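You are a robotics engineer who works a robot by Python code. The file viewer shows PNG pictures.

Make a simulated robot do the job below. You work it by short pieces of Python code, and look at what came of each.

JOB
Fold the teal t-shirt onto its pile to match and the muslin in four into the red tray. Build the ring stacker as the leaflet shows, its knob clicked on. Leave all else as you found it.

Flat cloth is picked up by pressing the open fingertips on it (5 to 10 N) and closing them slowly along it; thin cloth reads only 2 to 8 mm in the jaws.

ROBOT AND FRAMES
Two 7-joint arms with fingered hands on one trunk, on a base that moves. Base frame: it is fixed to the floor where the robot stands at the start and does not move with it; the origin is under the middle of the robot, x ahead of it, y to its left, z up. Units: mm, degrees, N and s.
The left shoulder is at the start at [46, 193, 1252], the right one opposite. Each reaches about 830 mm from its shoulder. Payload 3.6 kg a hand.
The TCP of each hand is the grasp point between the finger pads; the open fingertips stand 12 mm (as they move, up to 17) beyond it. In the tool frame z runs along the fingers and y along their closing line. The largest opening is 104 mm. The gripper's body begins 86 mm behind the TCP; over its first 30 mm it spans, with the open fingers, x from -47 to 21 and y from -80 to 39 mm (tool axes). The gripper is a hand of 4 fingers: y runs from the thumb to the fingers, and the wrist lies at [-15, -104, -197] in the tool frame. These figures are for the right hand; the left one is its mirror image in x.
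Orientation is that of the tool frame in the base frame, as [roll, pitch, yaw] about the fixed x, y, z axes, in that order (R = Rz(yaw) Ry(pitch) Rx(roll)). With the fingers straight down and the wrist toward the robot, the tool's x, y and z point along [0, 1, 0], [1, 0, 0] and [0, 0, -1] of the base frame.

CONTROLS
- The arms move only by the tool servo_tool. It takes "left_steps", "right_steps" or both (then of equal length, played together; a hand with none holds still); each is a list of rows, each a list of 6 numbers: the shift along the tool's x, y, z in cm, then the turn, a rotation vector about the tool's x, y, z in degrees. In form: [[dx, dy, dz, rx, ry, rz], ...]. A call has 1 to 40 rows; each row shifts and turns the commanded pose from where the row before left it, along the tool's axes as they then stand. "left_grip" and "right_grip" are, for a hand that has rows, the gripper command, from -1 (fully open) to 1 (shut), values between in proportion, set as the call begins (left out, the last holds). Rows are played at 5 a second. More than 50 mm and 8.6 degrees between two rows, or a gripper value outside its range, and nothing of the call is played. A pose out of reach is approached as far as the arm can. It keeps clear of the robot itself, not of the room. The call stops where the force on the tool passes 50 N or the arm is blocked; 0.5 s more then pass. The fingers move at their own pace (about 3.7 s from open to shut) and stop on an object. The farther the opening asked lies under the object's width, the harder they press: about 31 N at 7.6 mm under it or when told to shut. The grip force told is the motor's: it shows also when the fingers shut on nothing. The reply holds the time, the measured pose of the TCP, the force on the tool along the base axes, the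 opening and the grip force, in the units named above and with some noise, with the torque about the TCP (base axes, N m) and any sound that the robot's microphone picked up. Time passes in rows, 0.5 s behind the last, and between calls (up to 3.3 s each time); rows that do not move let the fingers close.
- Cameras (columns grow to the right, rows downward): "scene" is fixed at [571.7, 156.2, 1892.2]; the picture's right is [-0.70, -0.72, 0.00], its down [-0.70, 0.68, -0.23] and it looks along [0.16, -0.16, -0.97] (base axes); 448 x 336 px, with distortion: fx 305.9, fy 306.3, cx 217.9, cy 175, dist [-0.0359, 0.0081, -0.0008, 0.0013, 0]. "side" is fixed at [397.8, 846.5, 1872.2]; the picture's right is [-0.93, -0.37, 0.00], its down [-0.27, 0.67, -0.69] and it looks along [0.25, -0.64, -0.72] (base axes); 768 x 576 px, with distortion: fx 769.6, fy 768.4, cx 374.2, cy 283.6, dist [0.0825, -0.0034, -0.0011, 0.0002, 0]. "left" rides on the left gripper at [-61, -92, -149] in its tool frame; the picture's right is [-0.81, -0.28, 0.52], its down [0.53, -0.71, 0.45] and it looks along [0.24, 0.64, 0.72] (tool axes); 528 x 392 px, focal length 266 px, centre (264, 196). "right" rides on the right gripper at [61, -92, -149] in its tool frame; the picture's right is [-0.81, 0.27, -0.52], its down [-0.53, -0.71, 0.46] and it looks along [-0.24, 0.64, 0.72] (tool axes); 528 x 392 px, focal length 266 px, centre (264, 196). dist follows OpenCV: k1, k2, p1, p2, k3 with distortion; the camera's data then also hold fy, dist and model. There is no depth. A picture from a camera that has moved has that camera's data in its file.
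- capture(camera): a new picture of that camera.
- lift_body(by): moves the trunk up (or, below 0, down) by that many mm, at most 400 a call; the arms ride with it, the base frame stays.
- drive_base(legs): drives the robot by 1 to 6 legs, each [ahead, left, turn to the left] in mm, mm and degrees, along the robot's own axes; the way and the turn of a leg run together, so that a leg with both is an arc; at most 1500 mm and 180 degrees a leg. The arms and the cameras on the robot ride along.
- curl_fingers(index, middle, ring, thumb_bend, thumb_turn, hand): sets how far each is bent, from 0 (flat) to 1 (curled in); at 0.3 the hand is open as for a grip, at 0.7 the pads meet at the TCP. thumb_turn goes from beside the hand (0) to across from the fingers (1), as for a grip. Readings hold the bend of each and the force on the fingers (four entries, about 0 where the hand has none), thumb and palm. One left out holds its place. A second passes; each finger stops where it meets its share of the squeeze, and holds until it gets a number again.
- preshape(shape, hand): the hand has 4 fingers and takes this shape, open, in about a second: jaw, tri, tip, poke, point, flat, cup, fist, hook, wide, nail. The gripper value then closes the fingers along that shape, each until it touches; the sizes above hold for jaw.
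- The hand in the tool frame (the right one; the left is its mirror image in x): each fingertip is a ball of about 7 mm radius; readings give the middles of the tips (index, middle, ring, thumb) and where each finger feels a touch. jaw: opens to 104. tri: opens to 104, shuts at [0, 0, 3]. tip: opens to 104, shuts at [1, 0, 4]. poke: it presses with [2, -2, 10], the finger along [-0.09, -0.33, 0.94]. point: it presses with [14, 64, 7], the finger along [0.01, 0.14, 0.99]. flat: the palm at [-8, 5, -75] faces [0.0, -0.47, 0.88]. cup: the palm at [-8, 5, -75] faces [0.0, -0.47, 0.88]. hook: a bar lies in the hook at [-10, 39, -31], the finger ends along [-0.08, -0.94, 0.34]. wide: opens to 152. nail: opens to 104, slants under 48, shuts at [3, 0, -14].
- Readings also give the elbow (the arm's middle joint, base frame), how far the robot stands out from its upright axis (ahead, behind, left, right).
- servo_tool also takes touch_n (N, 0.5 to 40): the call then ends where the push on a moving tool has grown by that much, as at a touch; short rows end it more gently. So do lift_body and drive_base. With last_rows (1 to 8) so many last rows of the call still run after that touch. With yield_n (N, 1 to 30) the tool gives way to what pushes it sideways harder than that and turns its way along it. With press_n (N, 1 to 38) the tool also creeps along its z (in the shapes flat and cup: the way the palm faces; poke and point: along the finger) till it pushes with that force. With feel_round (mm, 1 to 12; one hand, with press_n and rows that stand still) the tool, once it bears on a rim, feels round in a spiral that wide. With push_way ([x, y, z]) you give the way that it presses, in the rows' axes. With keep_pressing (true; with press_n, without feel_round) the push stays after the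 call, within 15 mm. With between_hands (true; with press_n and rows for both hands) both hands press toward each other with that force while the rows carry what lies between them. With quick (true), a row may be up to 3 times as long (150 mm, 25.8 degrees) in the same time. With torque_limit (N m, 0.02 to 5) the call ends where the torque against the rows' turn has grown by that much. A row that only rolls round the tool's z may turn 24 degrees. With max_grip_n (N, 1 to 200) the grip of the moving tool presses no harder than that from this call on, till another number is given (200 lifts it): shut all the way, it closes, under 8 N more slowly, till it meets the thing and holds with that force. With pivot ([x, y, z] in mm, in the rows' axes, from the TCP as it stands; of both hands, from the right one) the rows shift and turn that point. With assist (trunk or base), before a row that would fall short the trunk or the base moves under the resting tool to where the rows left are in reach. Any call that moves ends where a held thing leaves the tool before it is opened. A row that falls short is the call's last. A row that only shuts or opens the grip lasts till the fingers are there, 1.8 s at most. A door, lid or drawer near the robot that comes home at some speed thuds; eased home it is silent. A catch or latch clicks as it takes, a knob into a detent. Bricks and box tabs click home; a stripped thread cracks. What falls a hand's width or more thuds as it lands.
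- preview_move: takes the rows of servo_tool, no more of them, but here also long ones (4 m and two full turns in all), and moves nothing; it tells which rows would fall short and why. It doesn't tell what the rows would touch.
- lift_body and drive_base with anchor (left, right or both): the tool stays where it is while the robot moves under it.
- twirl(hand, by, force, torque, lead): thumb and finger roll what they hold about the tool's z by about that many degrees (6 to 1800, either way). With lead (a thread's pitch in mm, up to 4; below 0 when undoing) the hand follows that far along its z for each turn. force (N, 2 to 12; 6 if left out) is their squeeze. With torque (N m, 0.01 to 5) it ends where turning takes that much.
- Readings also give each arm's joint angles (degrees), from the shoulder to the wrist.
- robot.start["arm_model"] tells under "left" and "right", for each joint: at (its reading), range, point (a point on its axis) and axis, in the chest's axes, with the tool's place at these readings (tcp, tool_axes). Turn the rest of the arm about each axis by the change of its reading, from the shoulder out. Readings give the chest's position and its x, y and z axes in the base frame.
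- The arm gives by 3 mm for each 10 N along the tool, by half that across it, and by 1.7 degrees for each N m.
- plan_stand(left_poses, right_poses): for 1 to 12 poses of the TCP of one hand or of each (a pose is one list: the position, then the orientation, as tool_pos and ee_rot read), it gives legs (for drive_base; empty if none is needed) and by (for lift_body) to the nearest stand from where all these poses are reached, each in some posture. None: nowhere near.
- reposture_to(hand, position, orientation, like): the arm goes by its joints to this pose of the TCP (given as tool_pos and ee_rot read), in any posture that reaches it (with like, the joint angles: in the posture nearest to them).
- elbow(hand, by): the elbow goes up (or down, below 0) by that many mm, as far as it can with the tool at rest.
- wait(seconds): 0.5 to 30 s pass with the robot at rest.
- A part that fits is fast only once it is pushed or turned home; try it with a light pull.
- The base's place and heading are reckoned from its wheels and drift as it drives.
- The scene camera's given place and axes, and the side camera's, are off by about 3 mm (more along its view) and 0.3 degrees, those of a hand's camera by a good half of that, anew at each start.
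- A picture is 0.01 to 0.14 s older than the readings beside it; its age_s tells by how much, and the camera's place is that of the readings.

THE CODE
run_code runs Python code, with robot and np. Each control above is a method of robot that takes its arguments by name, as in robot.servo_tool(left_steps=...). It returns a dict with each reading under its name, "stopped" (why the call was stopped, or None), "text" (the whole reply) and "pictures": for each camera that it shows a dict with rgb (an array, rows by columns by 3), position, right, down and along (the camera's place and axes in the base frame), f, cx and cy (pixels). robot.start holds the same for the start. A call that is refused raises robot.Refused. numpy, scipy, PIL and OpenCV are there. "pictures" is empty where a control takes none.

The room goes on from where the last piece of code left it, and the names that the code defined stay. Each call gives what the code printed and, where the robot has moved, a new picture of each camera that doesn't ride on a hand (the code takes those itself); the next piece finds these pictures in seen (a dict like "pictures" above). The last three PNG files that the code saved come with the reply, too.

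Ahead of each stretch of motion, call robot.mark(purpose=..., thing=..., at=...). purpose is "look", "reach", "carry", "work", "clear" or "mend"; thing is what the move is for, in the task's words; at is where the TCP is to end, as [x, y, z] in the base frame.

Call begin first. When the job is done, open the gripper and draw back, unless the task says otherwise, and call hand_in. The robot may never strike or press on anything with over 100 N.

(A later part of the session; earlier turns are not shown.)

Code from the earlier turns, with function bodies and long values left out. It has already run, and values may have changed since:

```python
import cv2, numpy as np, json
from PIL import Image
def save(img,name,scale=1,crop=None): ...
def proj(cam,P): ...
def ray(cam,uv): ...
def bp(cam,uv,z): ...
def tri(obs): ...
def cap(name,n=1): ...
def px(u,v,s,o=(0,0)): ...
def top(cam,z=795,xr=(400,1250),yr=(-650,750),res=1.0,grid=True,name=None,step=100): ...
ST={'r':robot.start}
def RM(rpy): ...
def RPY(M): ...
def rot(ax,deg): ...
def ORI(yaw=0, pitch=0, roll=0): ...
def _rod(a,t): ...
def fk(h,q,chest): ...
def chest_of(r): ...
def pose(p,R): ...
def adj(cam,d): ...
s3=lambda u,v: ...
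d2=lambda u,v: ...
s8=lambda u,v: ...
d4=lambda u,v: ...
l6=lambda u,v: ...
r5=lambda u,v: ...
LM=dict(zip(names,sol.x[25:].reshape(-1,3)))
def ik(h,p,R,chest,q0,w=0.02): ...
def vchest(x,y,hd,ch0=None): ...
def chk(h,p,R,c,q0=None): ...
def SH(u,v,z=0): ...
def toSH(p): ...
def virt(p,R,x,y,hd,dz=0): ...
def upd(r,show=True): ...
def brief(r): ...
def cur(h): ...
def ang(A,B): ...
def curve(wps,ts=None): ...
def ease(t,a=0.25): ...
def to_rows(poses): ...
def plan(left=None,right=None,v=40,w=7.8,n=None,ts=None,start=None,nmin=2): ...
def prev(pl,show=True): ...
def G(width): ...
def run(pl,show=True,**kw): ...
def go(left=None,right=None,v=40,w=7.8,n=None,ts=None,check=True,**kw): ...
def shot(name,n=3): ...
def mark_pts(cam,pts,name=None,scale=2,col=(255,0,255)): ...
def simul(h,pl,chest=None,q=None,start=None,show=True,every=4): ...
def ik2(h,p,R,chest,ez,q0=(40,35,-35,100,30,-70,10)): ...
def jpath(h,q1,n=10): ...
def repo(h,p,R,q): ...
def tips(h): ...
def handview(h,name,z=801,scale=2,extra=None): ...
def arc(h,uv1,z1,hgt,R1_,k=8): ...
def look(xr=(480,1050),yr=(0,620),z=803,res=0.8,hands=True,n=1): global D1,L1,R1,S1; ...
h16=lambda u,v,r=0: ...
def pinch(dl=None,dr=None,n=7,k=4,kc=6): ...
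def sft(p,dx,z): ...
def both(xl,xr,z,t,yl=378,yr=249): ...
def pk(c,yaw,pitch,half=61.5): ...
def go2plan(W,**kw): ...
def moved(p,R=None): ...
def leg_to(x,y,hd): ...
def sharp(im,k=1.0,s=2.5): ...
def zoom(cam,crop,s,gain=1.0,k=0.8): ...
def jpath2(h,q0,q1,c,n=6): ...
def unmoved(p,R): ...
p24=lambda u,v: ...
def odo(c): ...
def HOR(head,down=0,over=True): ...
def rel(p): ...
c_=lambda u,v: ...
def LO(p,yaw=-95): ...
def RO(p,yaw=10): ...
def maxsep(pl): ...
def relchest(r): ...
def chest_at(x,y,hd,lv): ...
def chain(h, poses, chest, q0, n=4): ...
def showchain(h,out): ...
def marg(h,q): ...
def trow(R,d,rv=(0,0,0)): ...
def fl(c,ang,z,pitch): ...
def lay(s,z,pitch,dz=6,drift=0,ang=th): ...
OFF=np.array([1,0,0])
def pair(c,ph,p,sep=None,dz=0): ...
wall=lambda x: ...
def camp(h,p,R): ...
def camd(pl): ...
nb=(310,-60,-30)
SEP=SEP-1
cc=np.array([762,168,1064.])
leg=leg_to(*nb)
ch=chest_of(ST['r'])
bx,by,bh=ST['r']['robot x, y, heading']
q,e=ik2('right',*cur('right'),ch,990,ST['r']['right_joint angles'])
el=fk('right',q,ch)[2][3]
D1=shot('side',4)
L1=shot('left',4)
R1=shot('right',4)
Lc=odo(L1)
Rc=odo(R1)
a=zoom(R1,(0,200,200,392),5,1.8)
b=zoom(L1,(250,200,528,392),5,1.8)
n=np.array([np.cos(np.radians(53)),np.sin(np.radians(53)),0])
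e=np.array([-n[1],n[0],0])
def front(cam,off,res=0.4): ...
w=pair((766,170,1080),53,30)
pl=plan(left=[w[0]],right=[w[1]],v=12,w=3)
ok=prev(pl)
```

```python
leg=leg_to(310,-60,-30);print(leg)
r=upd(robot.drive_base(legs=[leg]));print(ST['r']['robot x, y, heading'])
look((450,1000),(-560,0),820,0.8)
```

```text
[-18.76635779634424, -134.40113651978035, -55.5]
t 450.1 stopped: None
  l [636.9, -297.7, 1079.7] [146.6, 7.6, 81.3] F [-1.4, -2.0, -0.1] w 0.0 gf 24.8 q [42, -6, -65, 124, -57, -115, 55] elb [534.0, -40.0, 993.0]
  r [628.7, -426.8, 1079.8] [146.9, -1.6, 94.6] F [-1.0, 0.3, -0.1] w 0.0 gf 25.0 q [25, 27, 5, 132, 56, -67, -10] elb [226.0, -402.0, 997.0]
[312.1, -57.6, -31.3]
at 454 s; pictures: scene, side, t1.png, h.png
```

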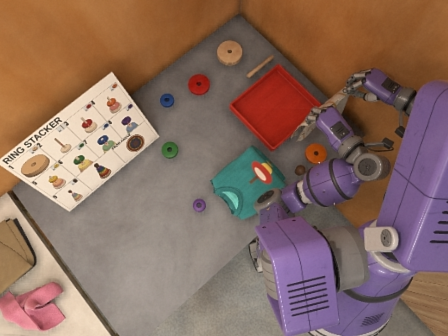

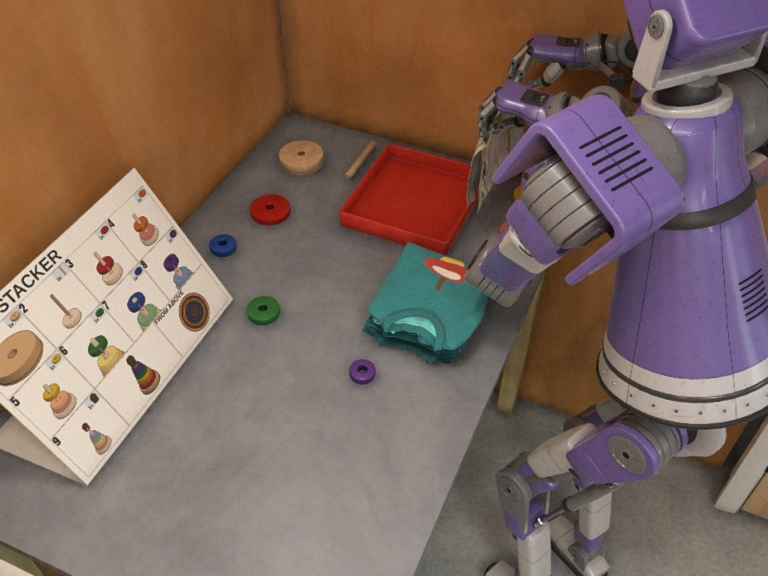

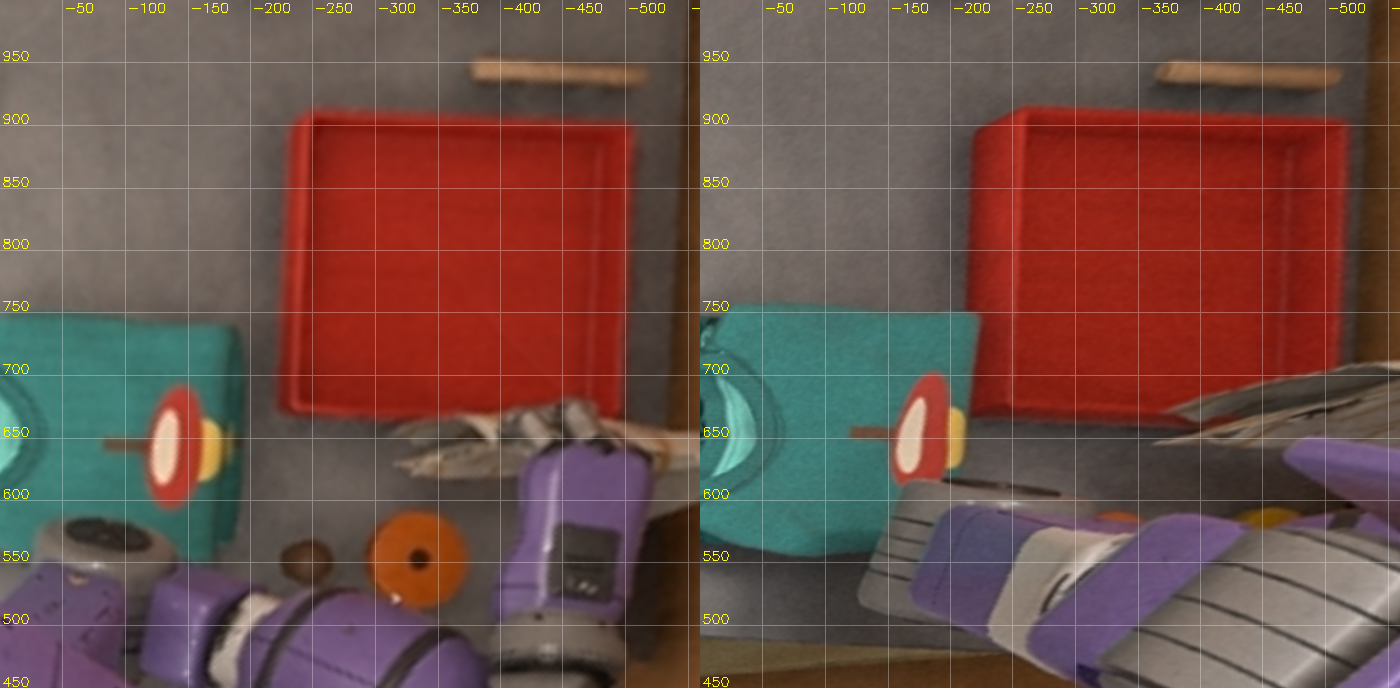

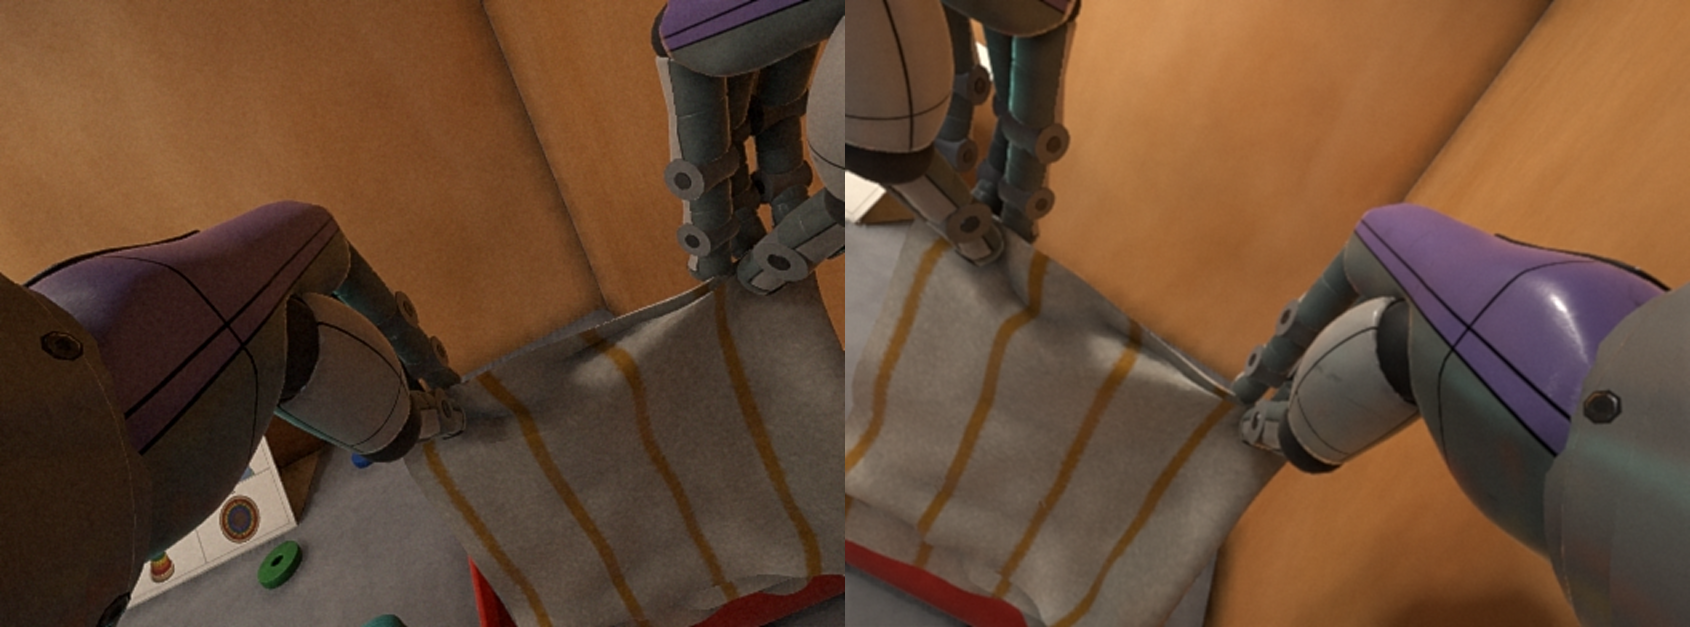

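```python
S1=shot('scene',4);D1=shot('side',4);L1=shot('left',3);R1=shot('right',3)
print('OFF',OFF)
print('green',bp(L1,h16(279,566),814.1).round(1),LM['green'].round(1))
for a,b in [((652,-315),(668,-372)),((628,-315),(645,-362))]:
    ua=proj(S1,np.array([[*a,820.]]))[0];ub=proj(D1,np.array([[*b,820.]]))[0]
    print(tri([(S1,ua),(D1,ub)]))
def ovl(cam,crop,s,pts,gain=1.0):
    im=zoom(cam,crop,s,gain).copy()
    for p in pts:
        u,v=proj(cam,np.array([p]))[0];cv2.circle(im,(int(round((u-crop[0]+0.5)*s-0.5)),int(round((v-crop[1]+0.5)*s-0.5))),3,(0,255,0),-1)
    return im
T=list(tips('left'))+list(tips('right'))
a=ovl(S1,(280,60,400,160),8,T,1.2);b=ovl(D1,(440,40,580,240),4,T,1.2)
Image.fromarray(np.hstack([a,b])).save('z.png')
```

```text
OFF [1 0 0]
green [933.3  35.9 814.1] [939.9  37.7 814.1]
(array([ 646.7, -279.8,  899.9]), array([0.7, 0.7]))
(array([ 626.6, -284.4,  888.3]), array([2.3, 2.3]))
at 466 s; pictures: z.png
```

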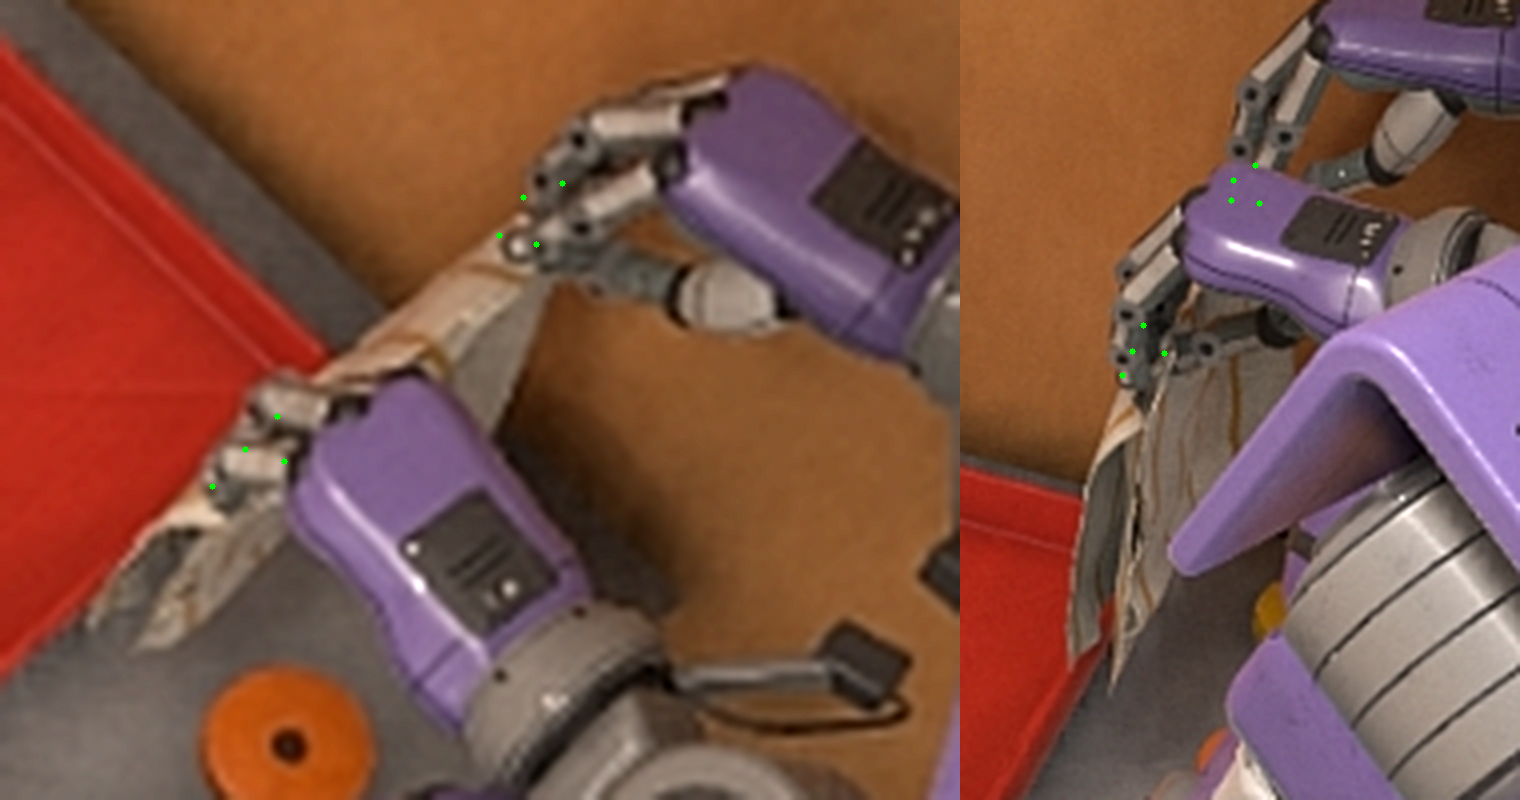

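```python
W=[pair((628,-357,1015),-2.5,24),pair((660,-357,972),-2.5,20),pair((725,-359,922),-2.5,17),pair((790,-362,876),-2.5,14),pair((835,-363,845),-2.5,13)]
pl=plan(left=[w[0] for w in W],right=[w[1] for w in W],v=24,w=4)
print(maxsep(pl),camd(pl).min())
simul('left',pl,every=4);simul('right',pl,every=4)
w=pair((864,-364,824),-2.5,12)
p2=plan(left=[w_[0] for w_ in W]+[w[0]],right=[w_[1] for w_ in W]+[w[1]],v=24,w=4);prev(p2)
```

```text
129.32072577667765 58.0
l 0 [ 636. -297. 1077.] [  42.   -6.  -65.  123.  -58. -114.   55.] 0.0 [533. -38. 992.]
l 4 [ 631. -293. 1023.] [  36.   -3.  -65.  121.  -55. -111.   63.] 0.0 [517. -11. 977.]
l 8 [ 682. -293.  955.] [  34.    3.  -56.  114.  -44. -100.   70.] 0.0 [529.  23. 971.]
l 12 [ 755. -296.  902.] [ 36.   6. -48. 103. -33. -87.  74.] 0.0 [555.  35. 977.]
l 16 [ 821. -298.  856.] [ 41.   8. -43.  87. -27. -74.  76.] 0.0 [581.  30. 989.]
l 19 [ 838. -299.  845.] [ 43.   8. -43.  83. -26. -71.  77.] 0.0 [587.  26. 993.]
r 0 [ 628. -427. 1077.] [ 25.  27.   5. 131.  55. -67. -11.] 0.0 [ 225. -401.  996.]
r 4 [ 625. -421. 1023.] [ 21.  27.   2. 128.  54. -66. -14.] 0.0 [ 211. -389.  991.]
r 8 [ 677. -422.  955.] [ 28.  22.  -7. 112.  48. -63. -18.] 0.0 [ 255. -381.  985.]
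r 12 [ 750. -425.  902.] [ 38.  15. -14.  91.  44. -57. -24.] 0.0 [ 323. -374.  992.]
r 16 [ 816. -427.  856.] [ 50.   7. -17.  65.  45. -48. -32.] 0.0 [ 391. -367. 1019.]
r 19 [ 832. -427.  845.] [ 53.   5. -18.  56.  46. -45. -36.] 0.0 [ 411. -365. 1031.]
rows 23 every row is in reach
at 471 s; pictures: scene, side
```

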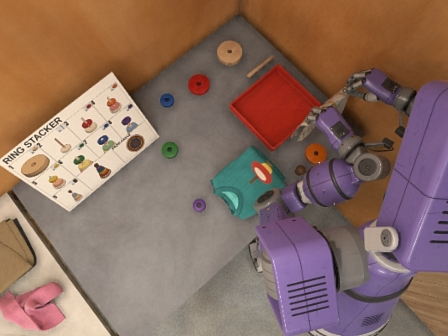

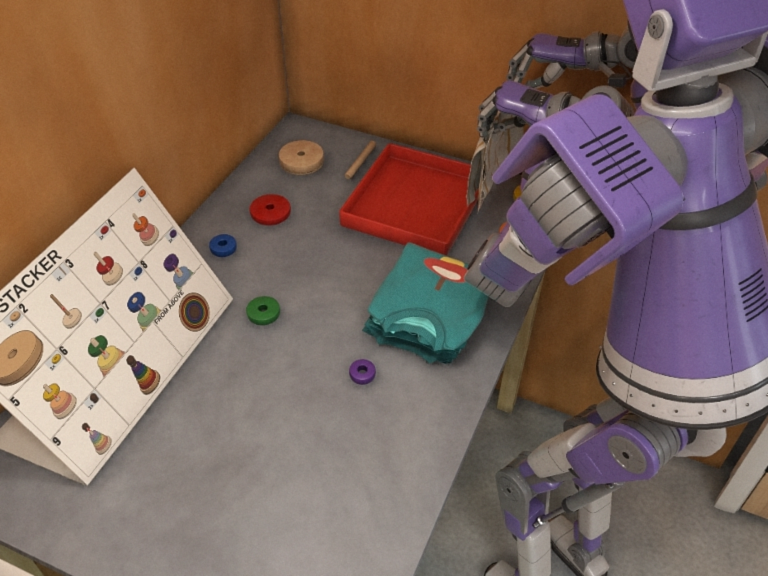

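```python
robot.mark(purpose='carry',thing='muslin (lay it into the red tray)',at=[861,-428,824])
r=run(pl)
look((560,960),(-560,-160),815,0.5,n=2)
```

```text
t 475.9 stopped: None
  l [837.1, -299.4, 845.0] [163.4, 8.4, 84.7] F [-1.1, -1.6, 0.5] w 0.0 gf 24.8 q [44, 10, -46, 83, -24, -72, 79] elb [597.0, 29.0, 998.0]
  r [831.3, -427.4, 845.2] [164.1, -4.3, 95.4] F [-1.0, 0.2, -0.3] w 0.0 gf 25.1 q [55, 9, -26, 56, 51, -42, -32] elb [406.0, -382.0, 1037.0]
  * left joints allow a turn about the tool's z of : [80.0, -90.0]
  * right joints allow a turn about the tool's z of : [50.0, -30.0]
at 476 s; pictures: scene, side, t1.png, h.png
```

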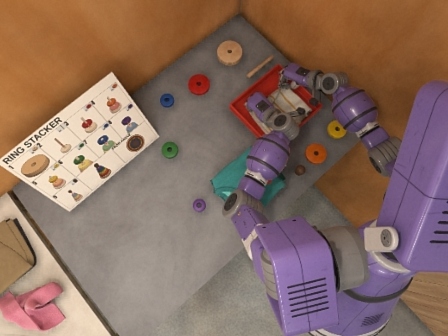

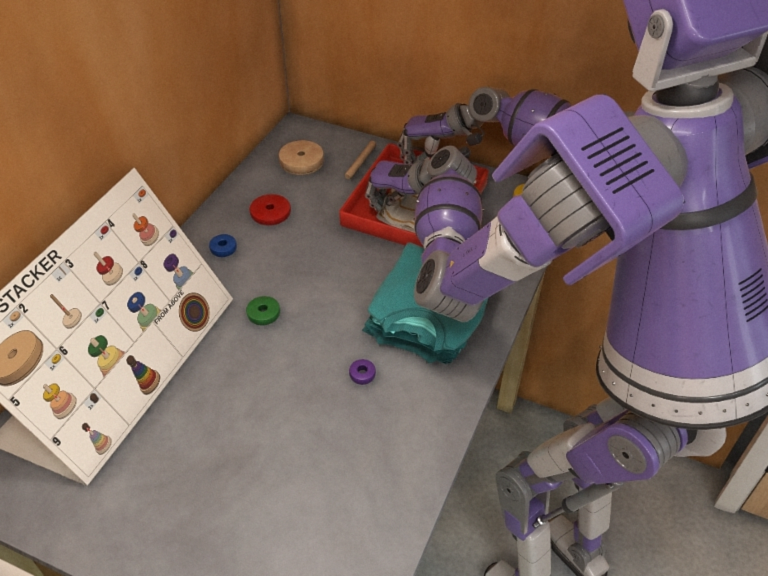

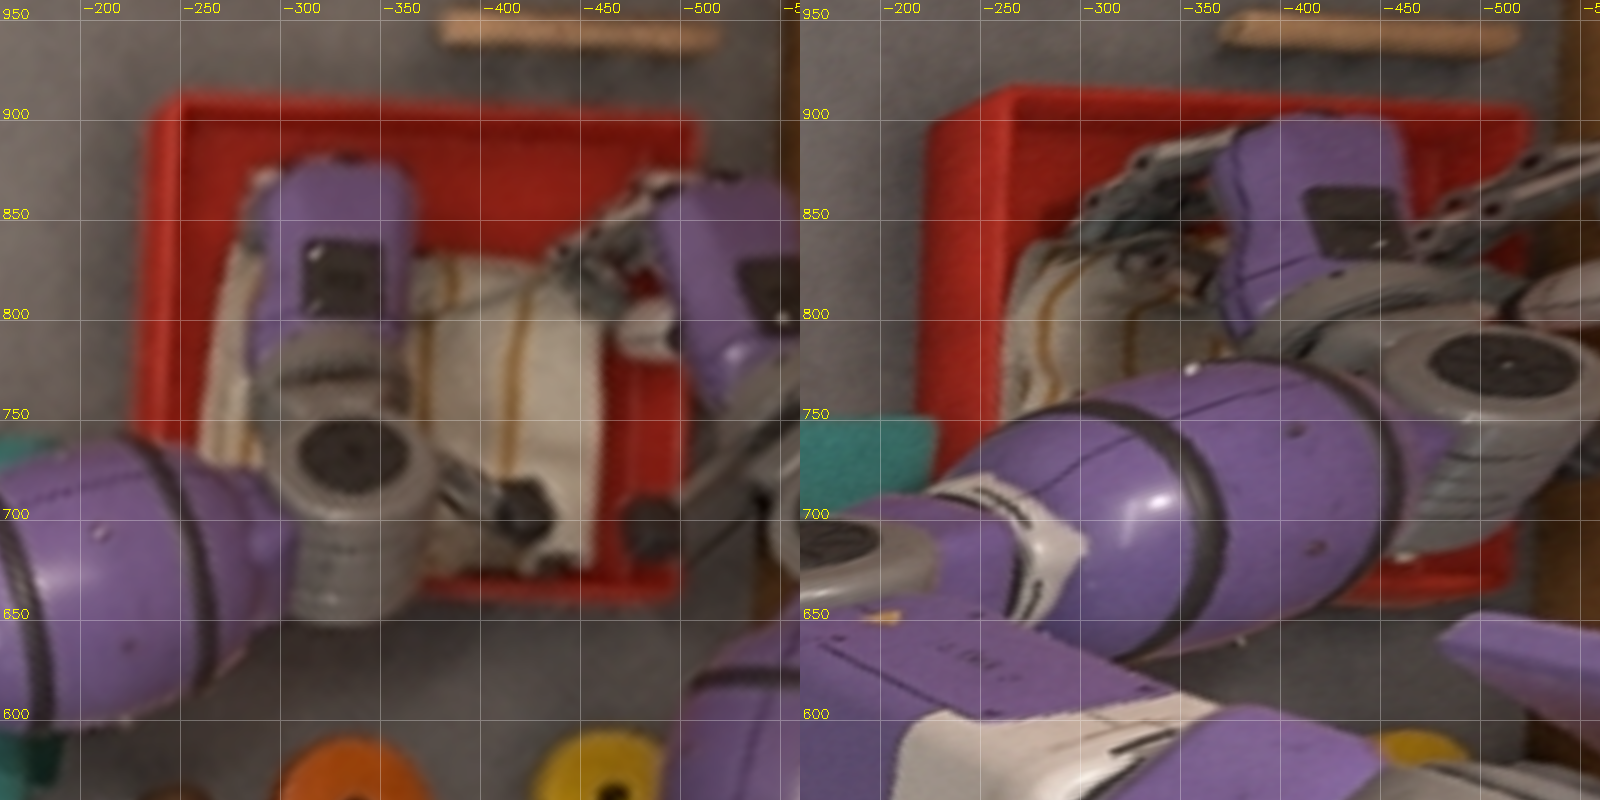

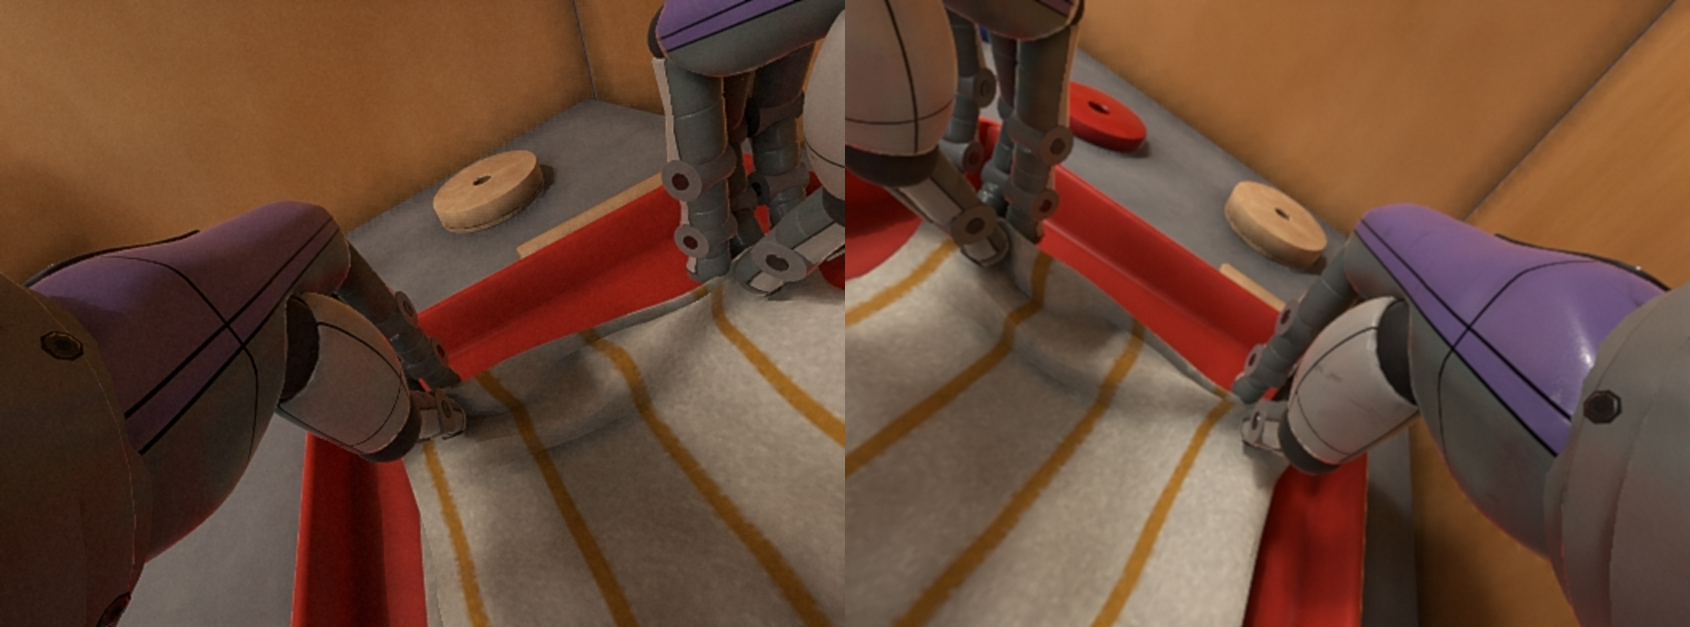

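```python
print('base L',bp(L1,h16(482,181),823).round(1),'R',bp(R1,h16(1281,213,1),823).round(1),LM['base'].round(1))
print(tri([(L1,h16(482,181)),(R1,h16(1281,213,1))]))
print('red',bp(R1,h16(1099,106,1),816.9).round(1),LM['red'].round(1))
a=top(L1,z=840,xr=(780,960),yr=(-520,-200),res=0.4,step=20);b=top(R1,z=840,xr=(780,960),yr=(-520,-200),res=0.4,step=20)
Image.fromarray(np.clip(np.hstack([a,b])*1.3,0,255).astype(np.uint8)).save('t2.png')
```

```text
base L [1075.3 -401.6  823. ] R [1082.1 -397.7  823. ] [1072.  -405.5  823. ]
(array([1049.6, -396.7,  834.2]), array([1., 1.]))
red [1066.  -216.6  816.9] [1056.6 -220.8  816.9]
at 476 s; pictures: t2.png
```

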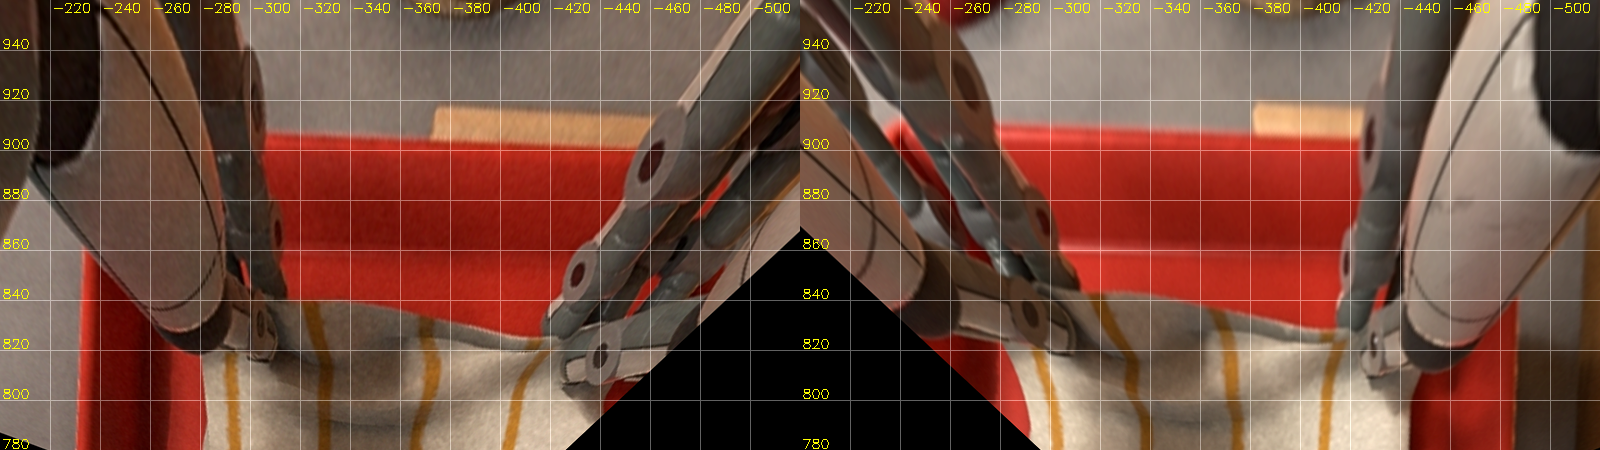

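```python
W=[pair((852,-362,832),-2.5,11),pair((867,-362,822),-2.5,9)]
pl=plan(left=[w[0] for w in W],right=[w[1] for w in W],v=14,w=3)
if prev(pl):
    r=run(pl)
    look((560,960),(-560,-160),815,0.5,n=1)
```

```text
rows 4 every row is in reach
t 477.1 stopped: None
  l [869.3, -297.9, 824.1] [167.6, 9.3, 85.4] F [-1.8, -1.5, 3.7] w 0.0 gf 24.6 q [48, 9, -43, 73, -18, -65, 78] elb [610.0, 19.0, 1010.0]
  r [864.6, -426.6, 824.2] [167.5, -4.8, 94.9] F [-2.1, 0.3, 5.2] w 0.0 gf 25.2 q [68, 0, -25, 27, 58, -36, -46] elb [470.0, -366.0, 1089.0]
  * left joints allow a turn about the tool's z of : [70.0, -70.0]
  * right joints allow a turn about the tool's z of : [0.0, 0.0]
at 477 s; pictures: scene, side, t1.png, h.png
```

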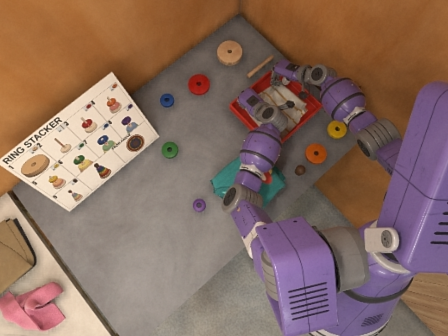

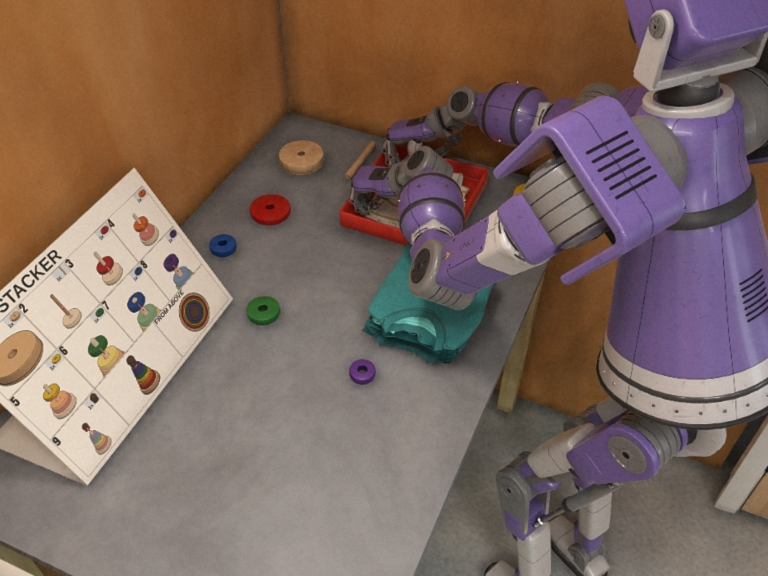

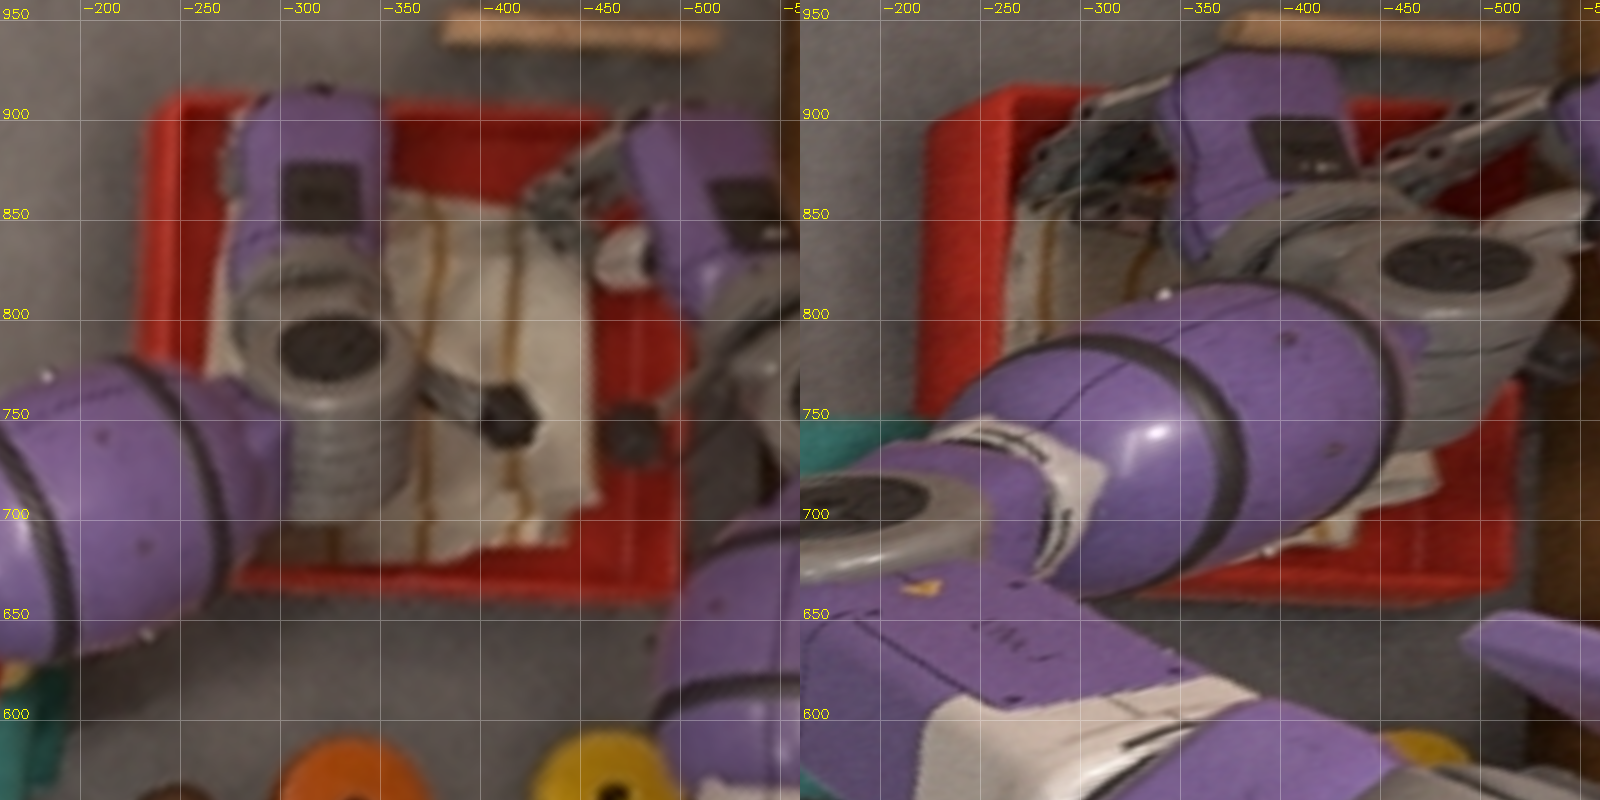

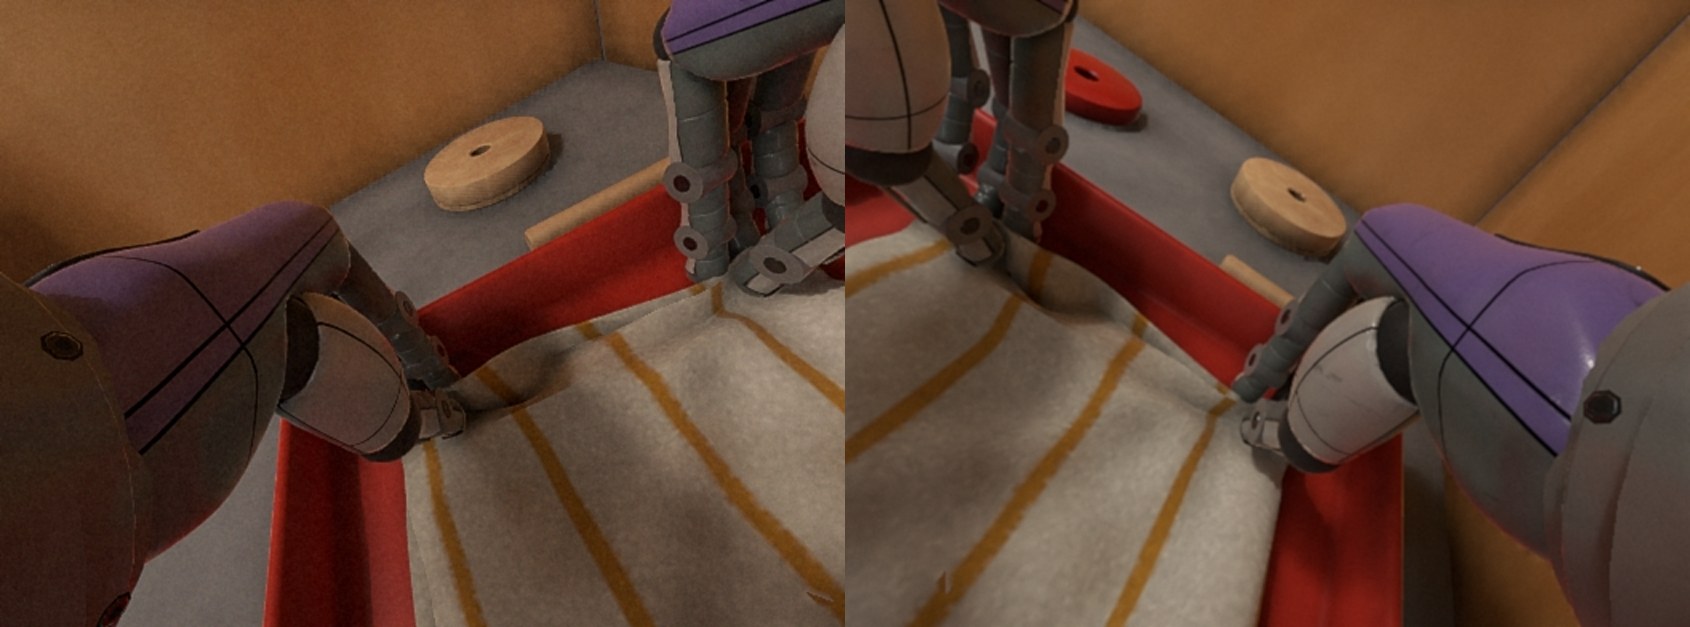

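```python
robot.mark(purpose='clear',thing='muslin',at=[845,-430,930])
W=[pair((870,-362,833),-2.5,9),pair((868,-362,862),-2.5,10),pair((848,-358,930),-2.5,8,sep=SEP+10)]
pl=plan(left=[w[0] for w in W],right=[w[1] for w in W],v=22,w=3)
pl={k:[[x*0.5 for x in v[0]]]*2+v[1:] for k,v in pl.items()}
print([np.round(np.linalg.norm(x[:3])*10) for x in pl['left_steps']])
if prev(pl):
    r=run(pl,left_grip=G(22),right_grip=G(22))
    look((560,960),(-560,-160),815,0.5,n=1)
```

```text
[np.float64(3.0), np.float64(3.0), np.float64(17.0), np.float64(21.0), np.float64(21.0), np.float64(21.0), np.float64(18.0), np.float64(6.0)]
rows 8 every row is in reach
t 479.0 stopped: None
  l [851.1, -288.5, 928.5] [168.5, 8.8, 85.5] F [-0.9, -0.7, 0.2] w 24.1 gf 0.0 q [50, 12, -41, 94, -11, -85, 69] elb [629.0, 30.0, 1020.0]
  r [845.1, -427.4, 927.0] [169.1, -5.0, 94.4] F [-0.8, -0.2, -0.4] w 23.2 gf 0.0 q [63, 9, -28, 63, 44, -56, -17] elb [428.0, -399.0, 1067.0]
  * left joints allow a turn about the tool's z of : [170.0, -110.0]
  * right joints allow a turn about the tool's z of : [60.0, -40.0]
at 479 s; pictures: scene, side, t1.png, h.png
```

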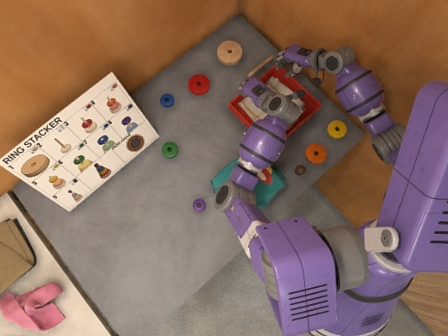

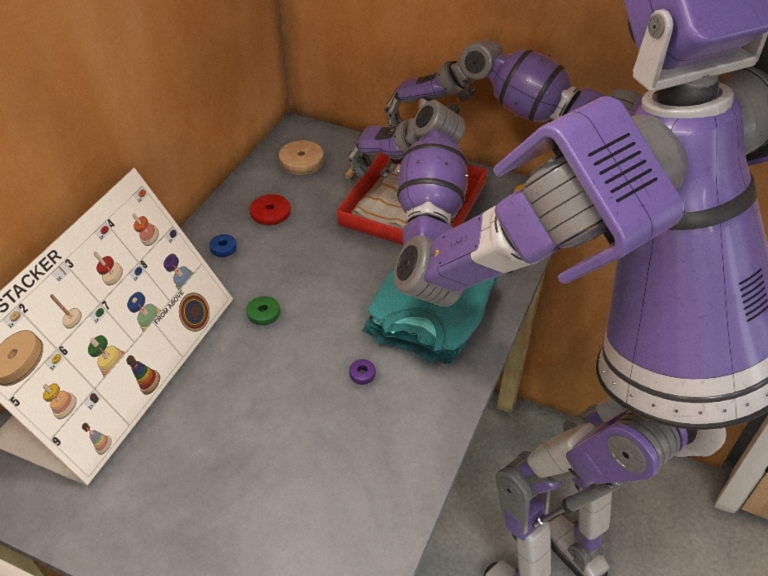

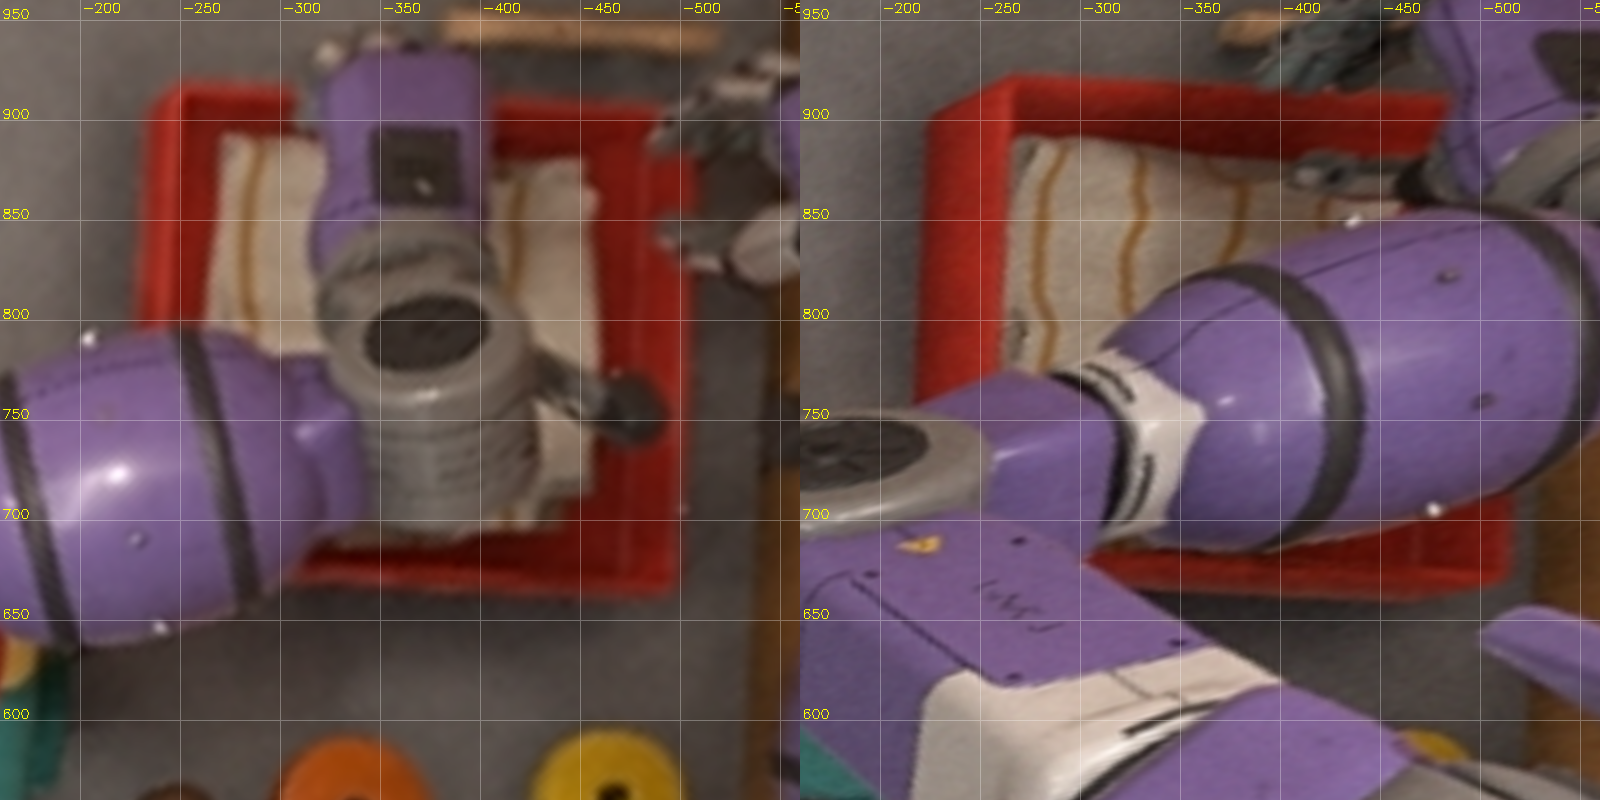

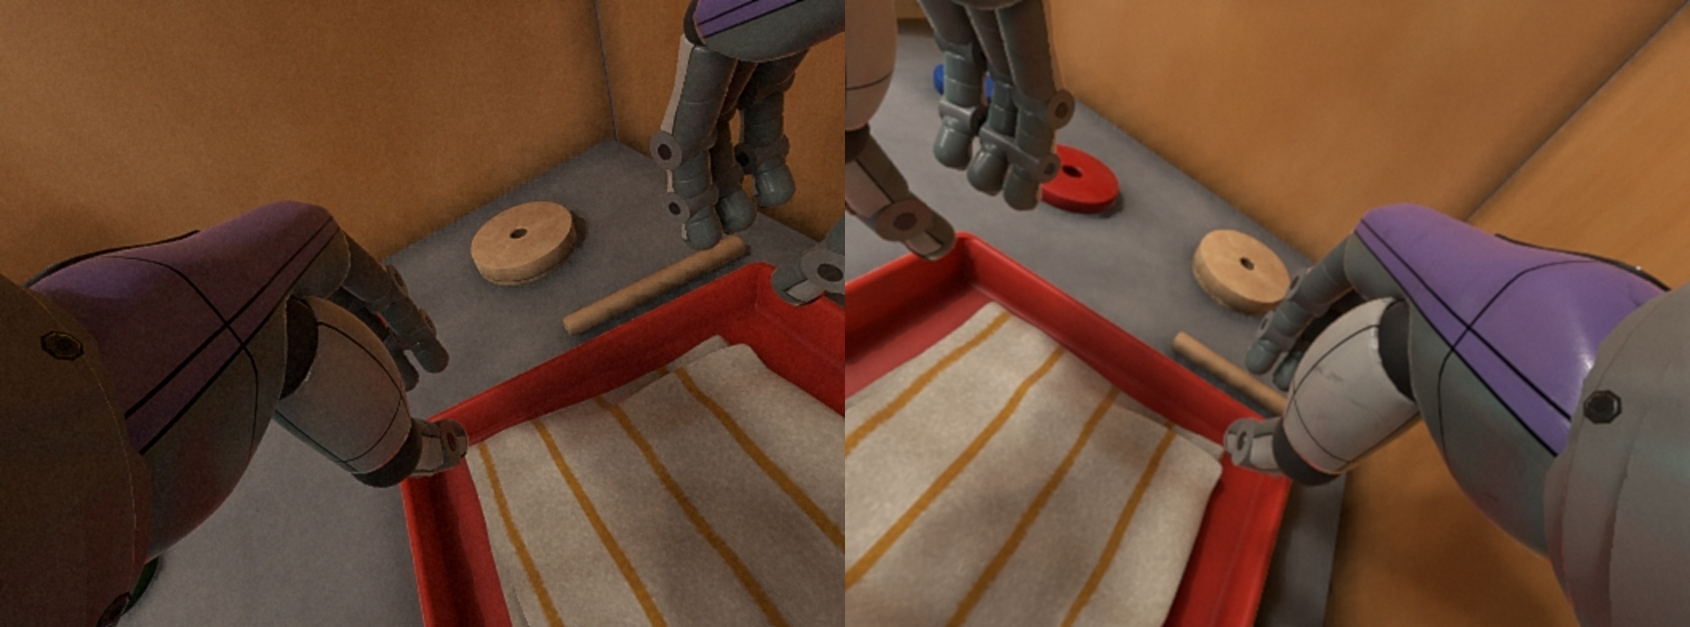

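```python
D1=shot('side',4);S1=shot('scene',4);L1=shot('left',4);R1=shot('right',4)
BL,BR,TR=LM['lfBL'],LM['lfBR'],LM['lfTR']
def leaf(cam,W=1260,H=900):
    u,v=np.meshgrid(np.linspace(0,1,W),np.linspace(1,0,H))
    P=BL+u[...,None]*(BR-BL)+v[...,None]*(TR-BR)
    uv=proj(cam,P.reshape(-1,3)).reshape(u.shape+(2,)).astype(np.float32)
    return cv2.remap(cam['rgb'],uv[...,0],uv[...,1],cv2.INTER_LANCZOS4)
Image.fromarray(sharp(leaf(D1),0.9,4)).save('leaf.png')
a=zoom(L1,(280,110,490,230),4,1.6);b=zoom(R1,(110,80,310,270),4,1.6)
H=max(a.shape[0],b.shape[0]);a=np.pad(a,((0,H-a.shape[0]),(0,0),(0,0)))
Image.fromarray(np.hstack([a,b])).save('z.png')
```

```text
at 479 s; pictures: leaf.png, z.png
```

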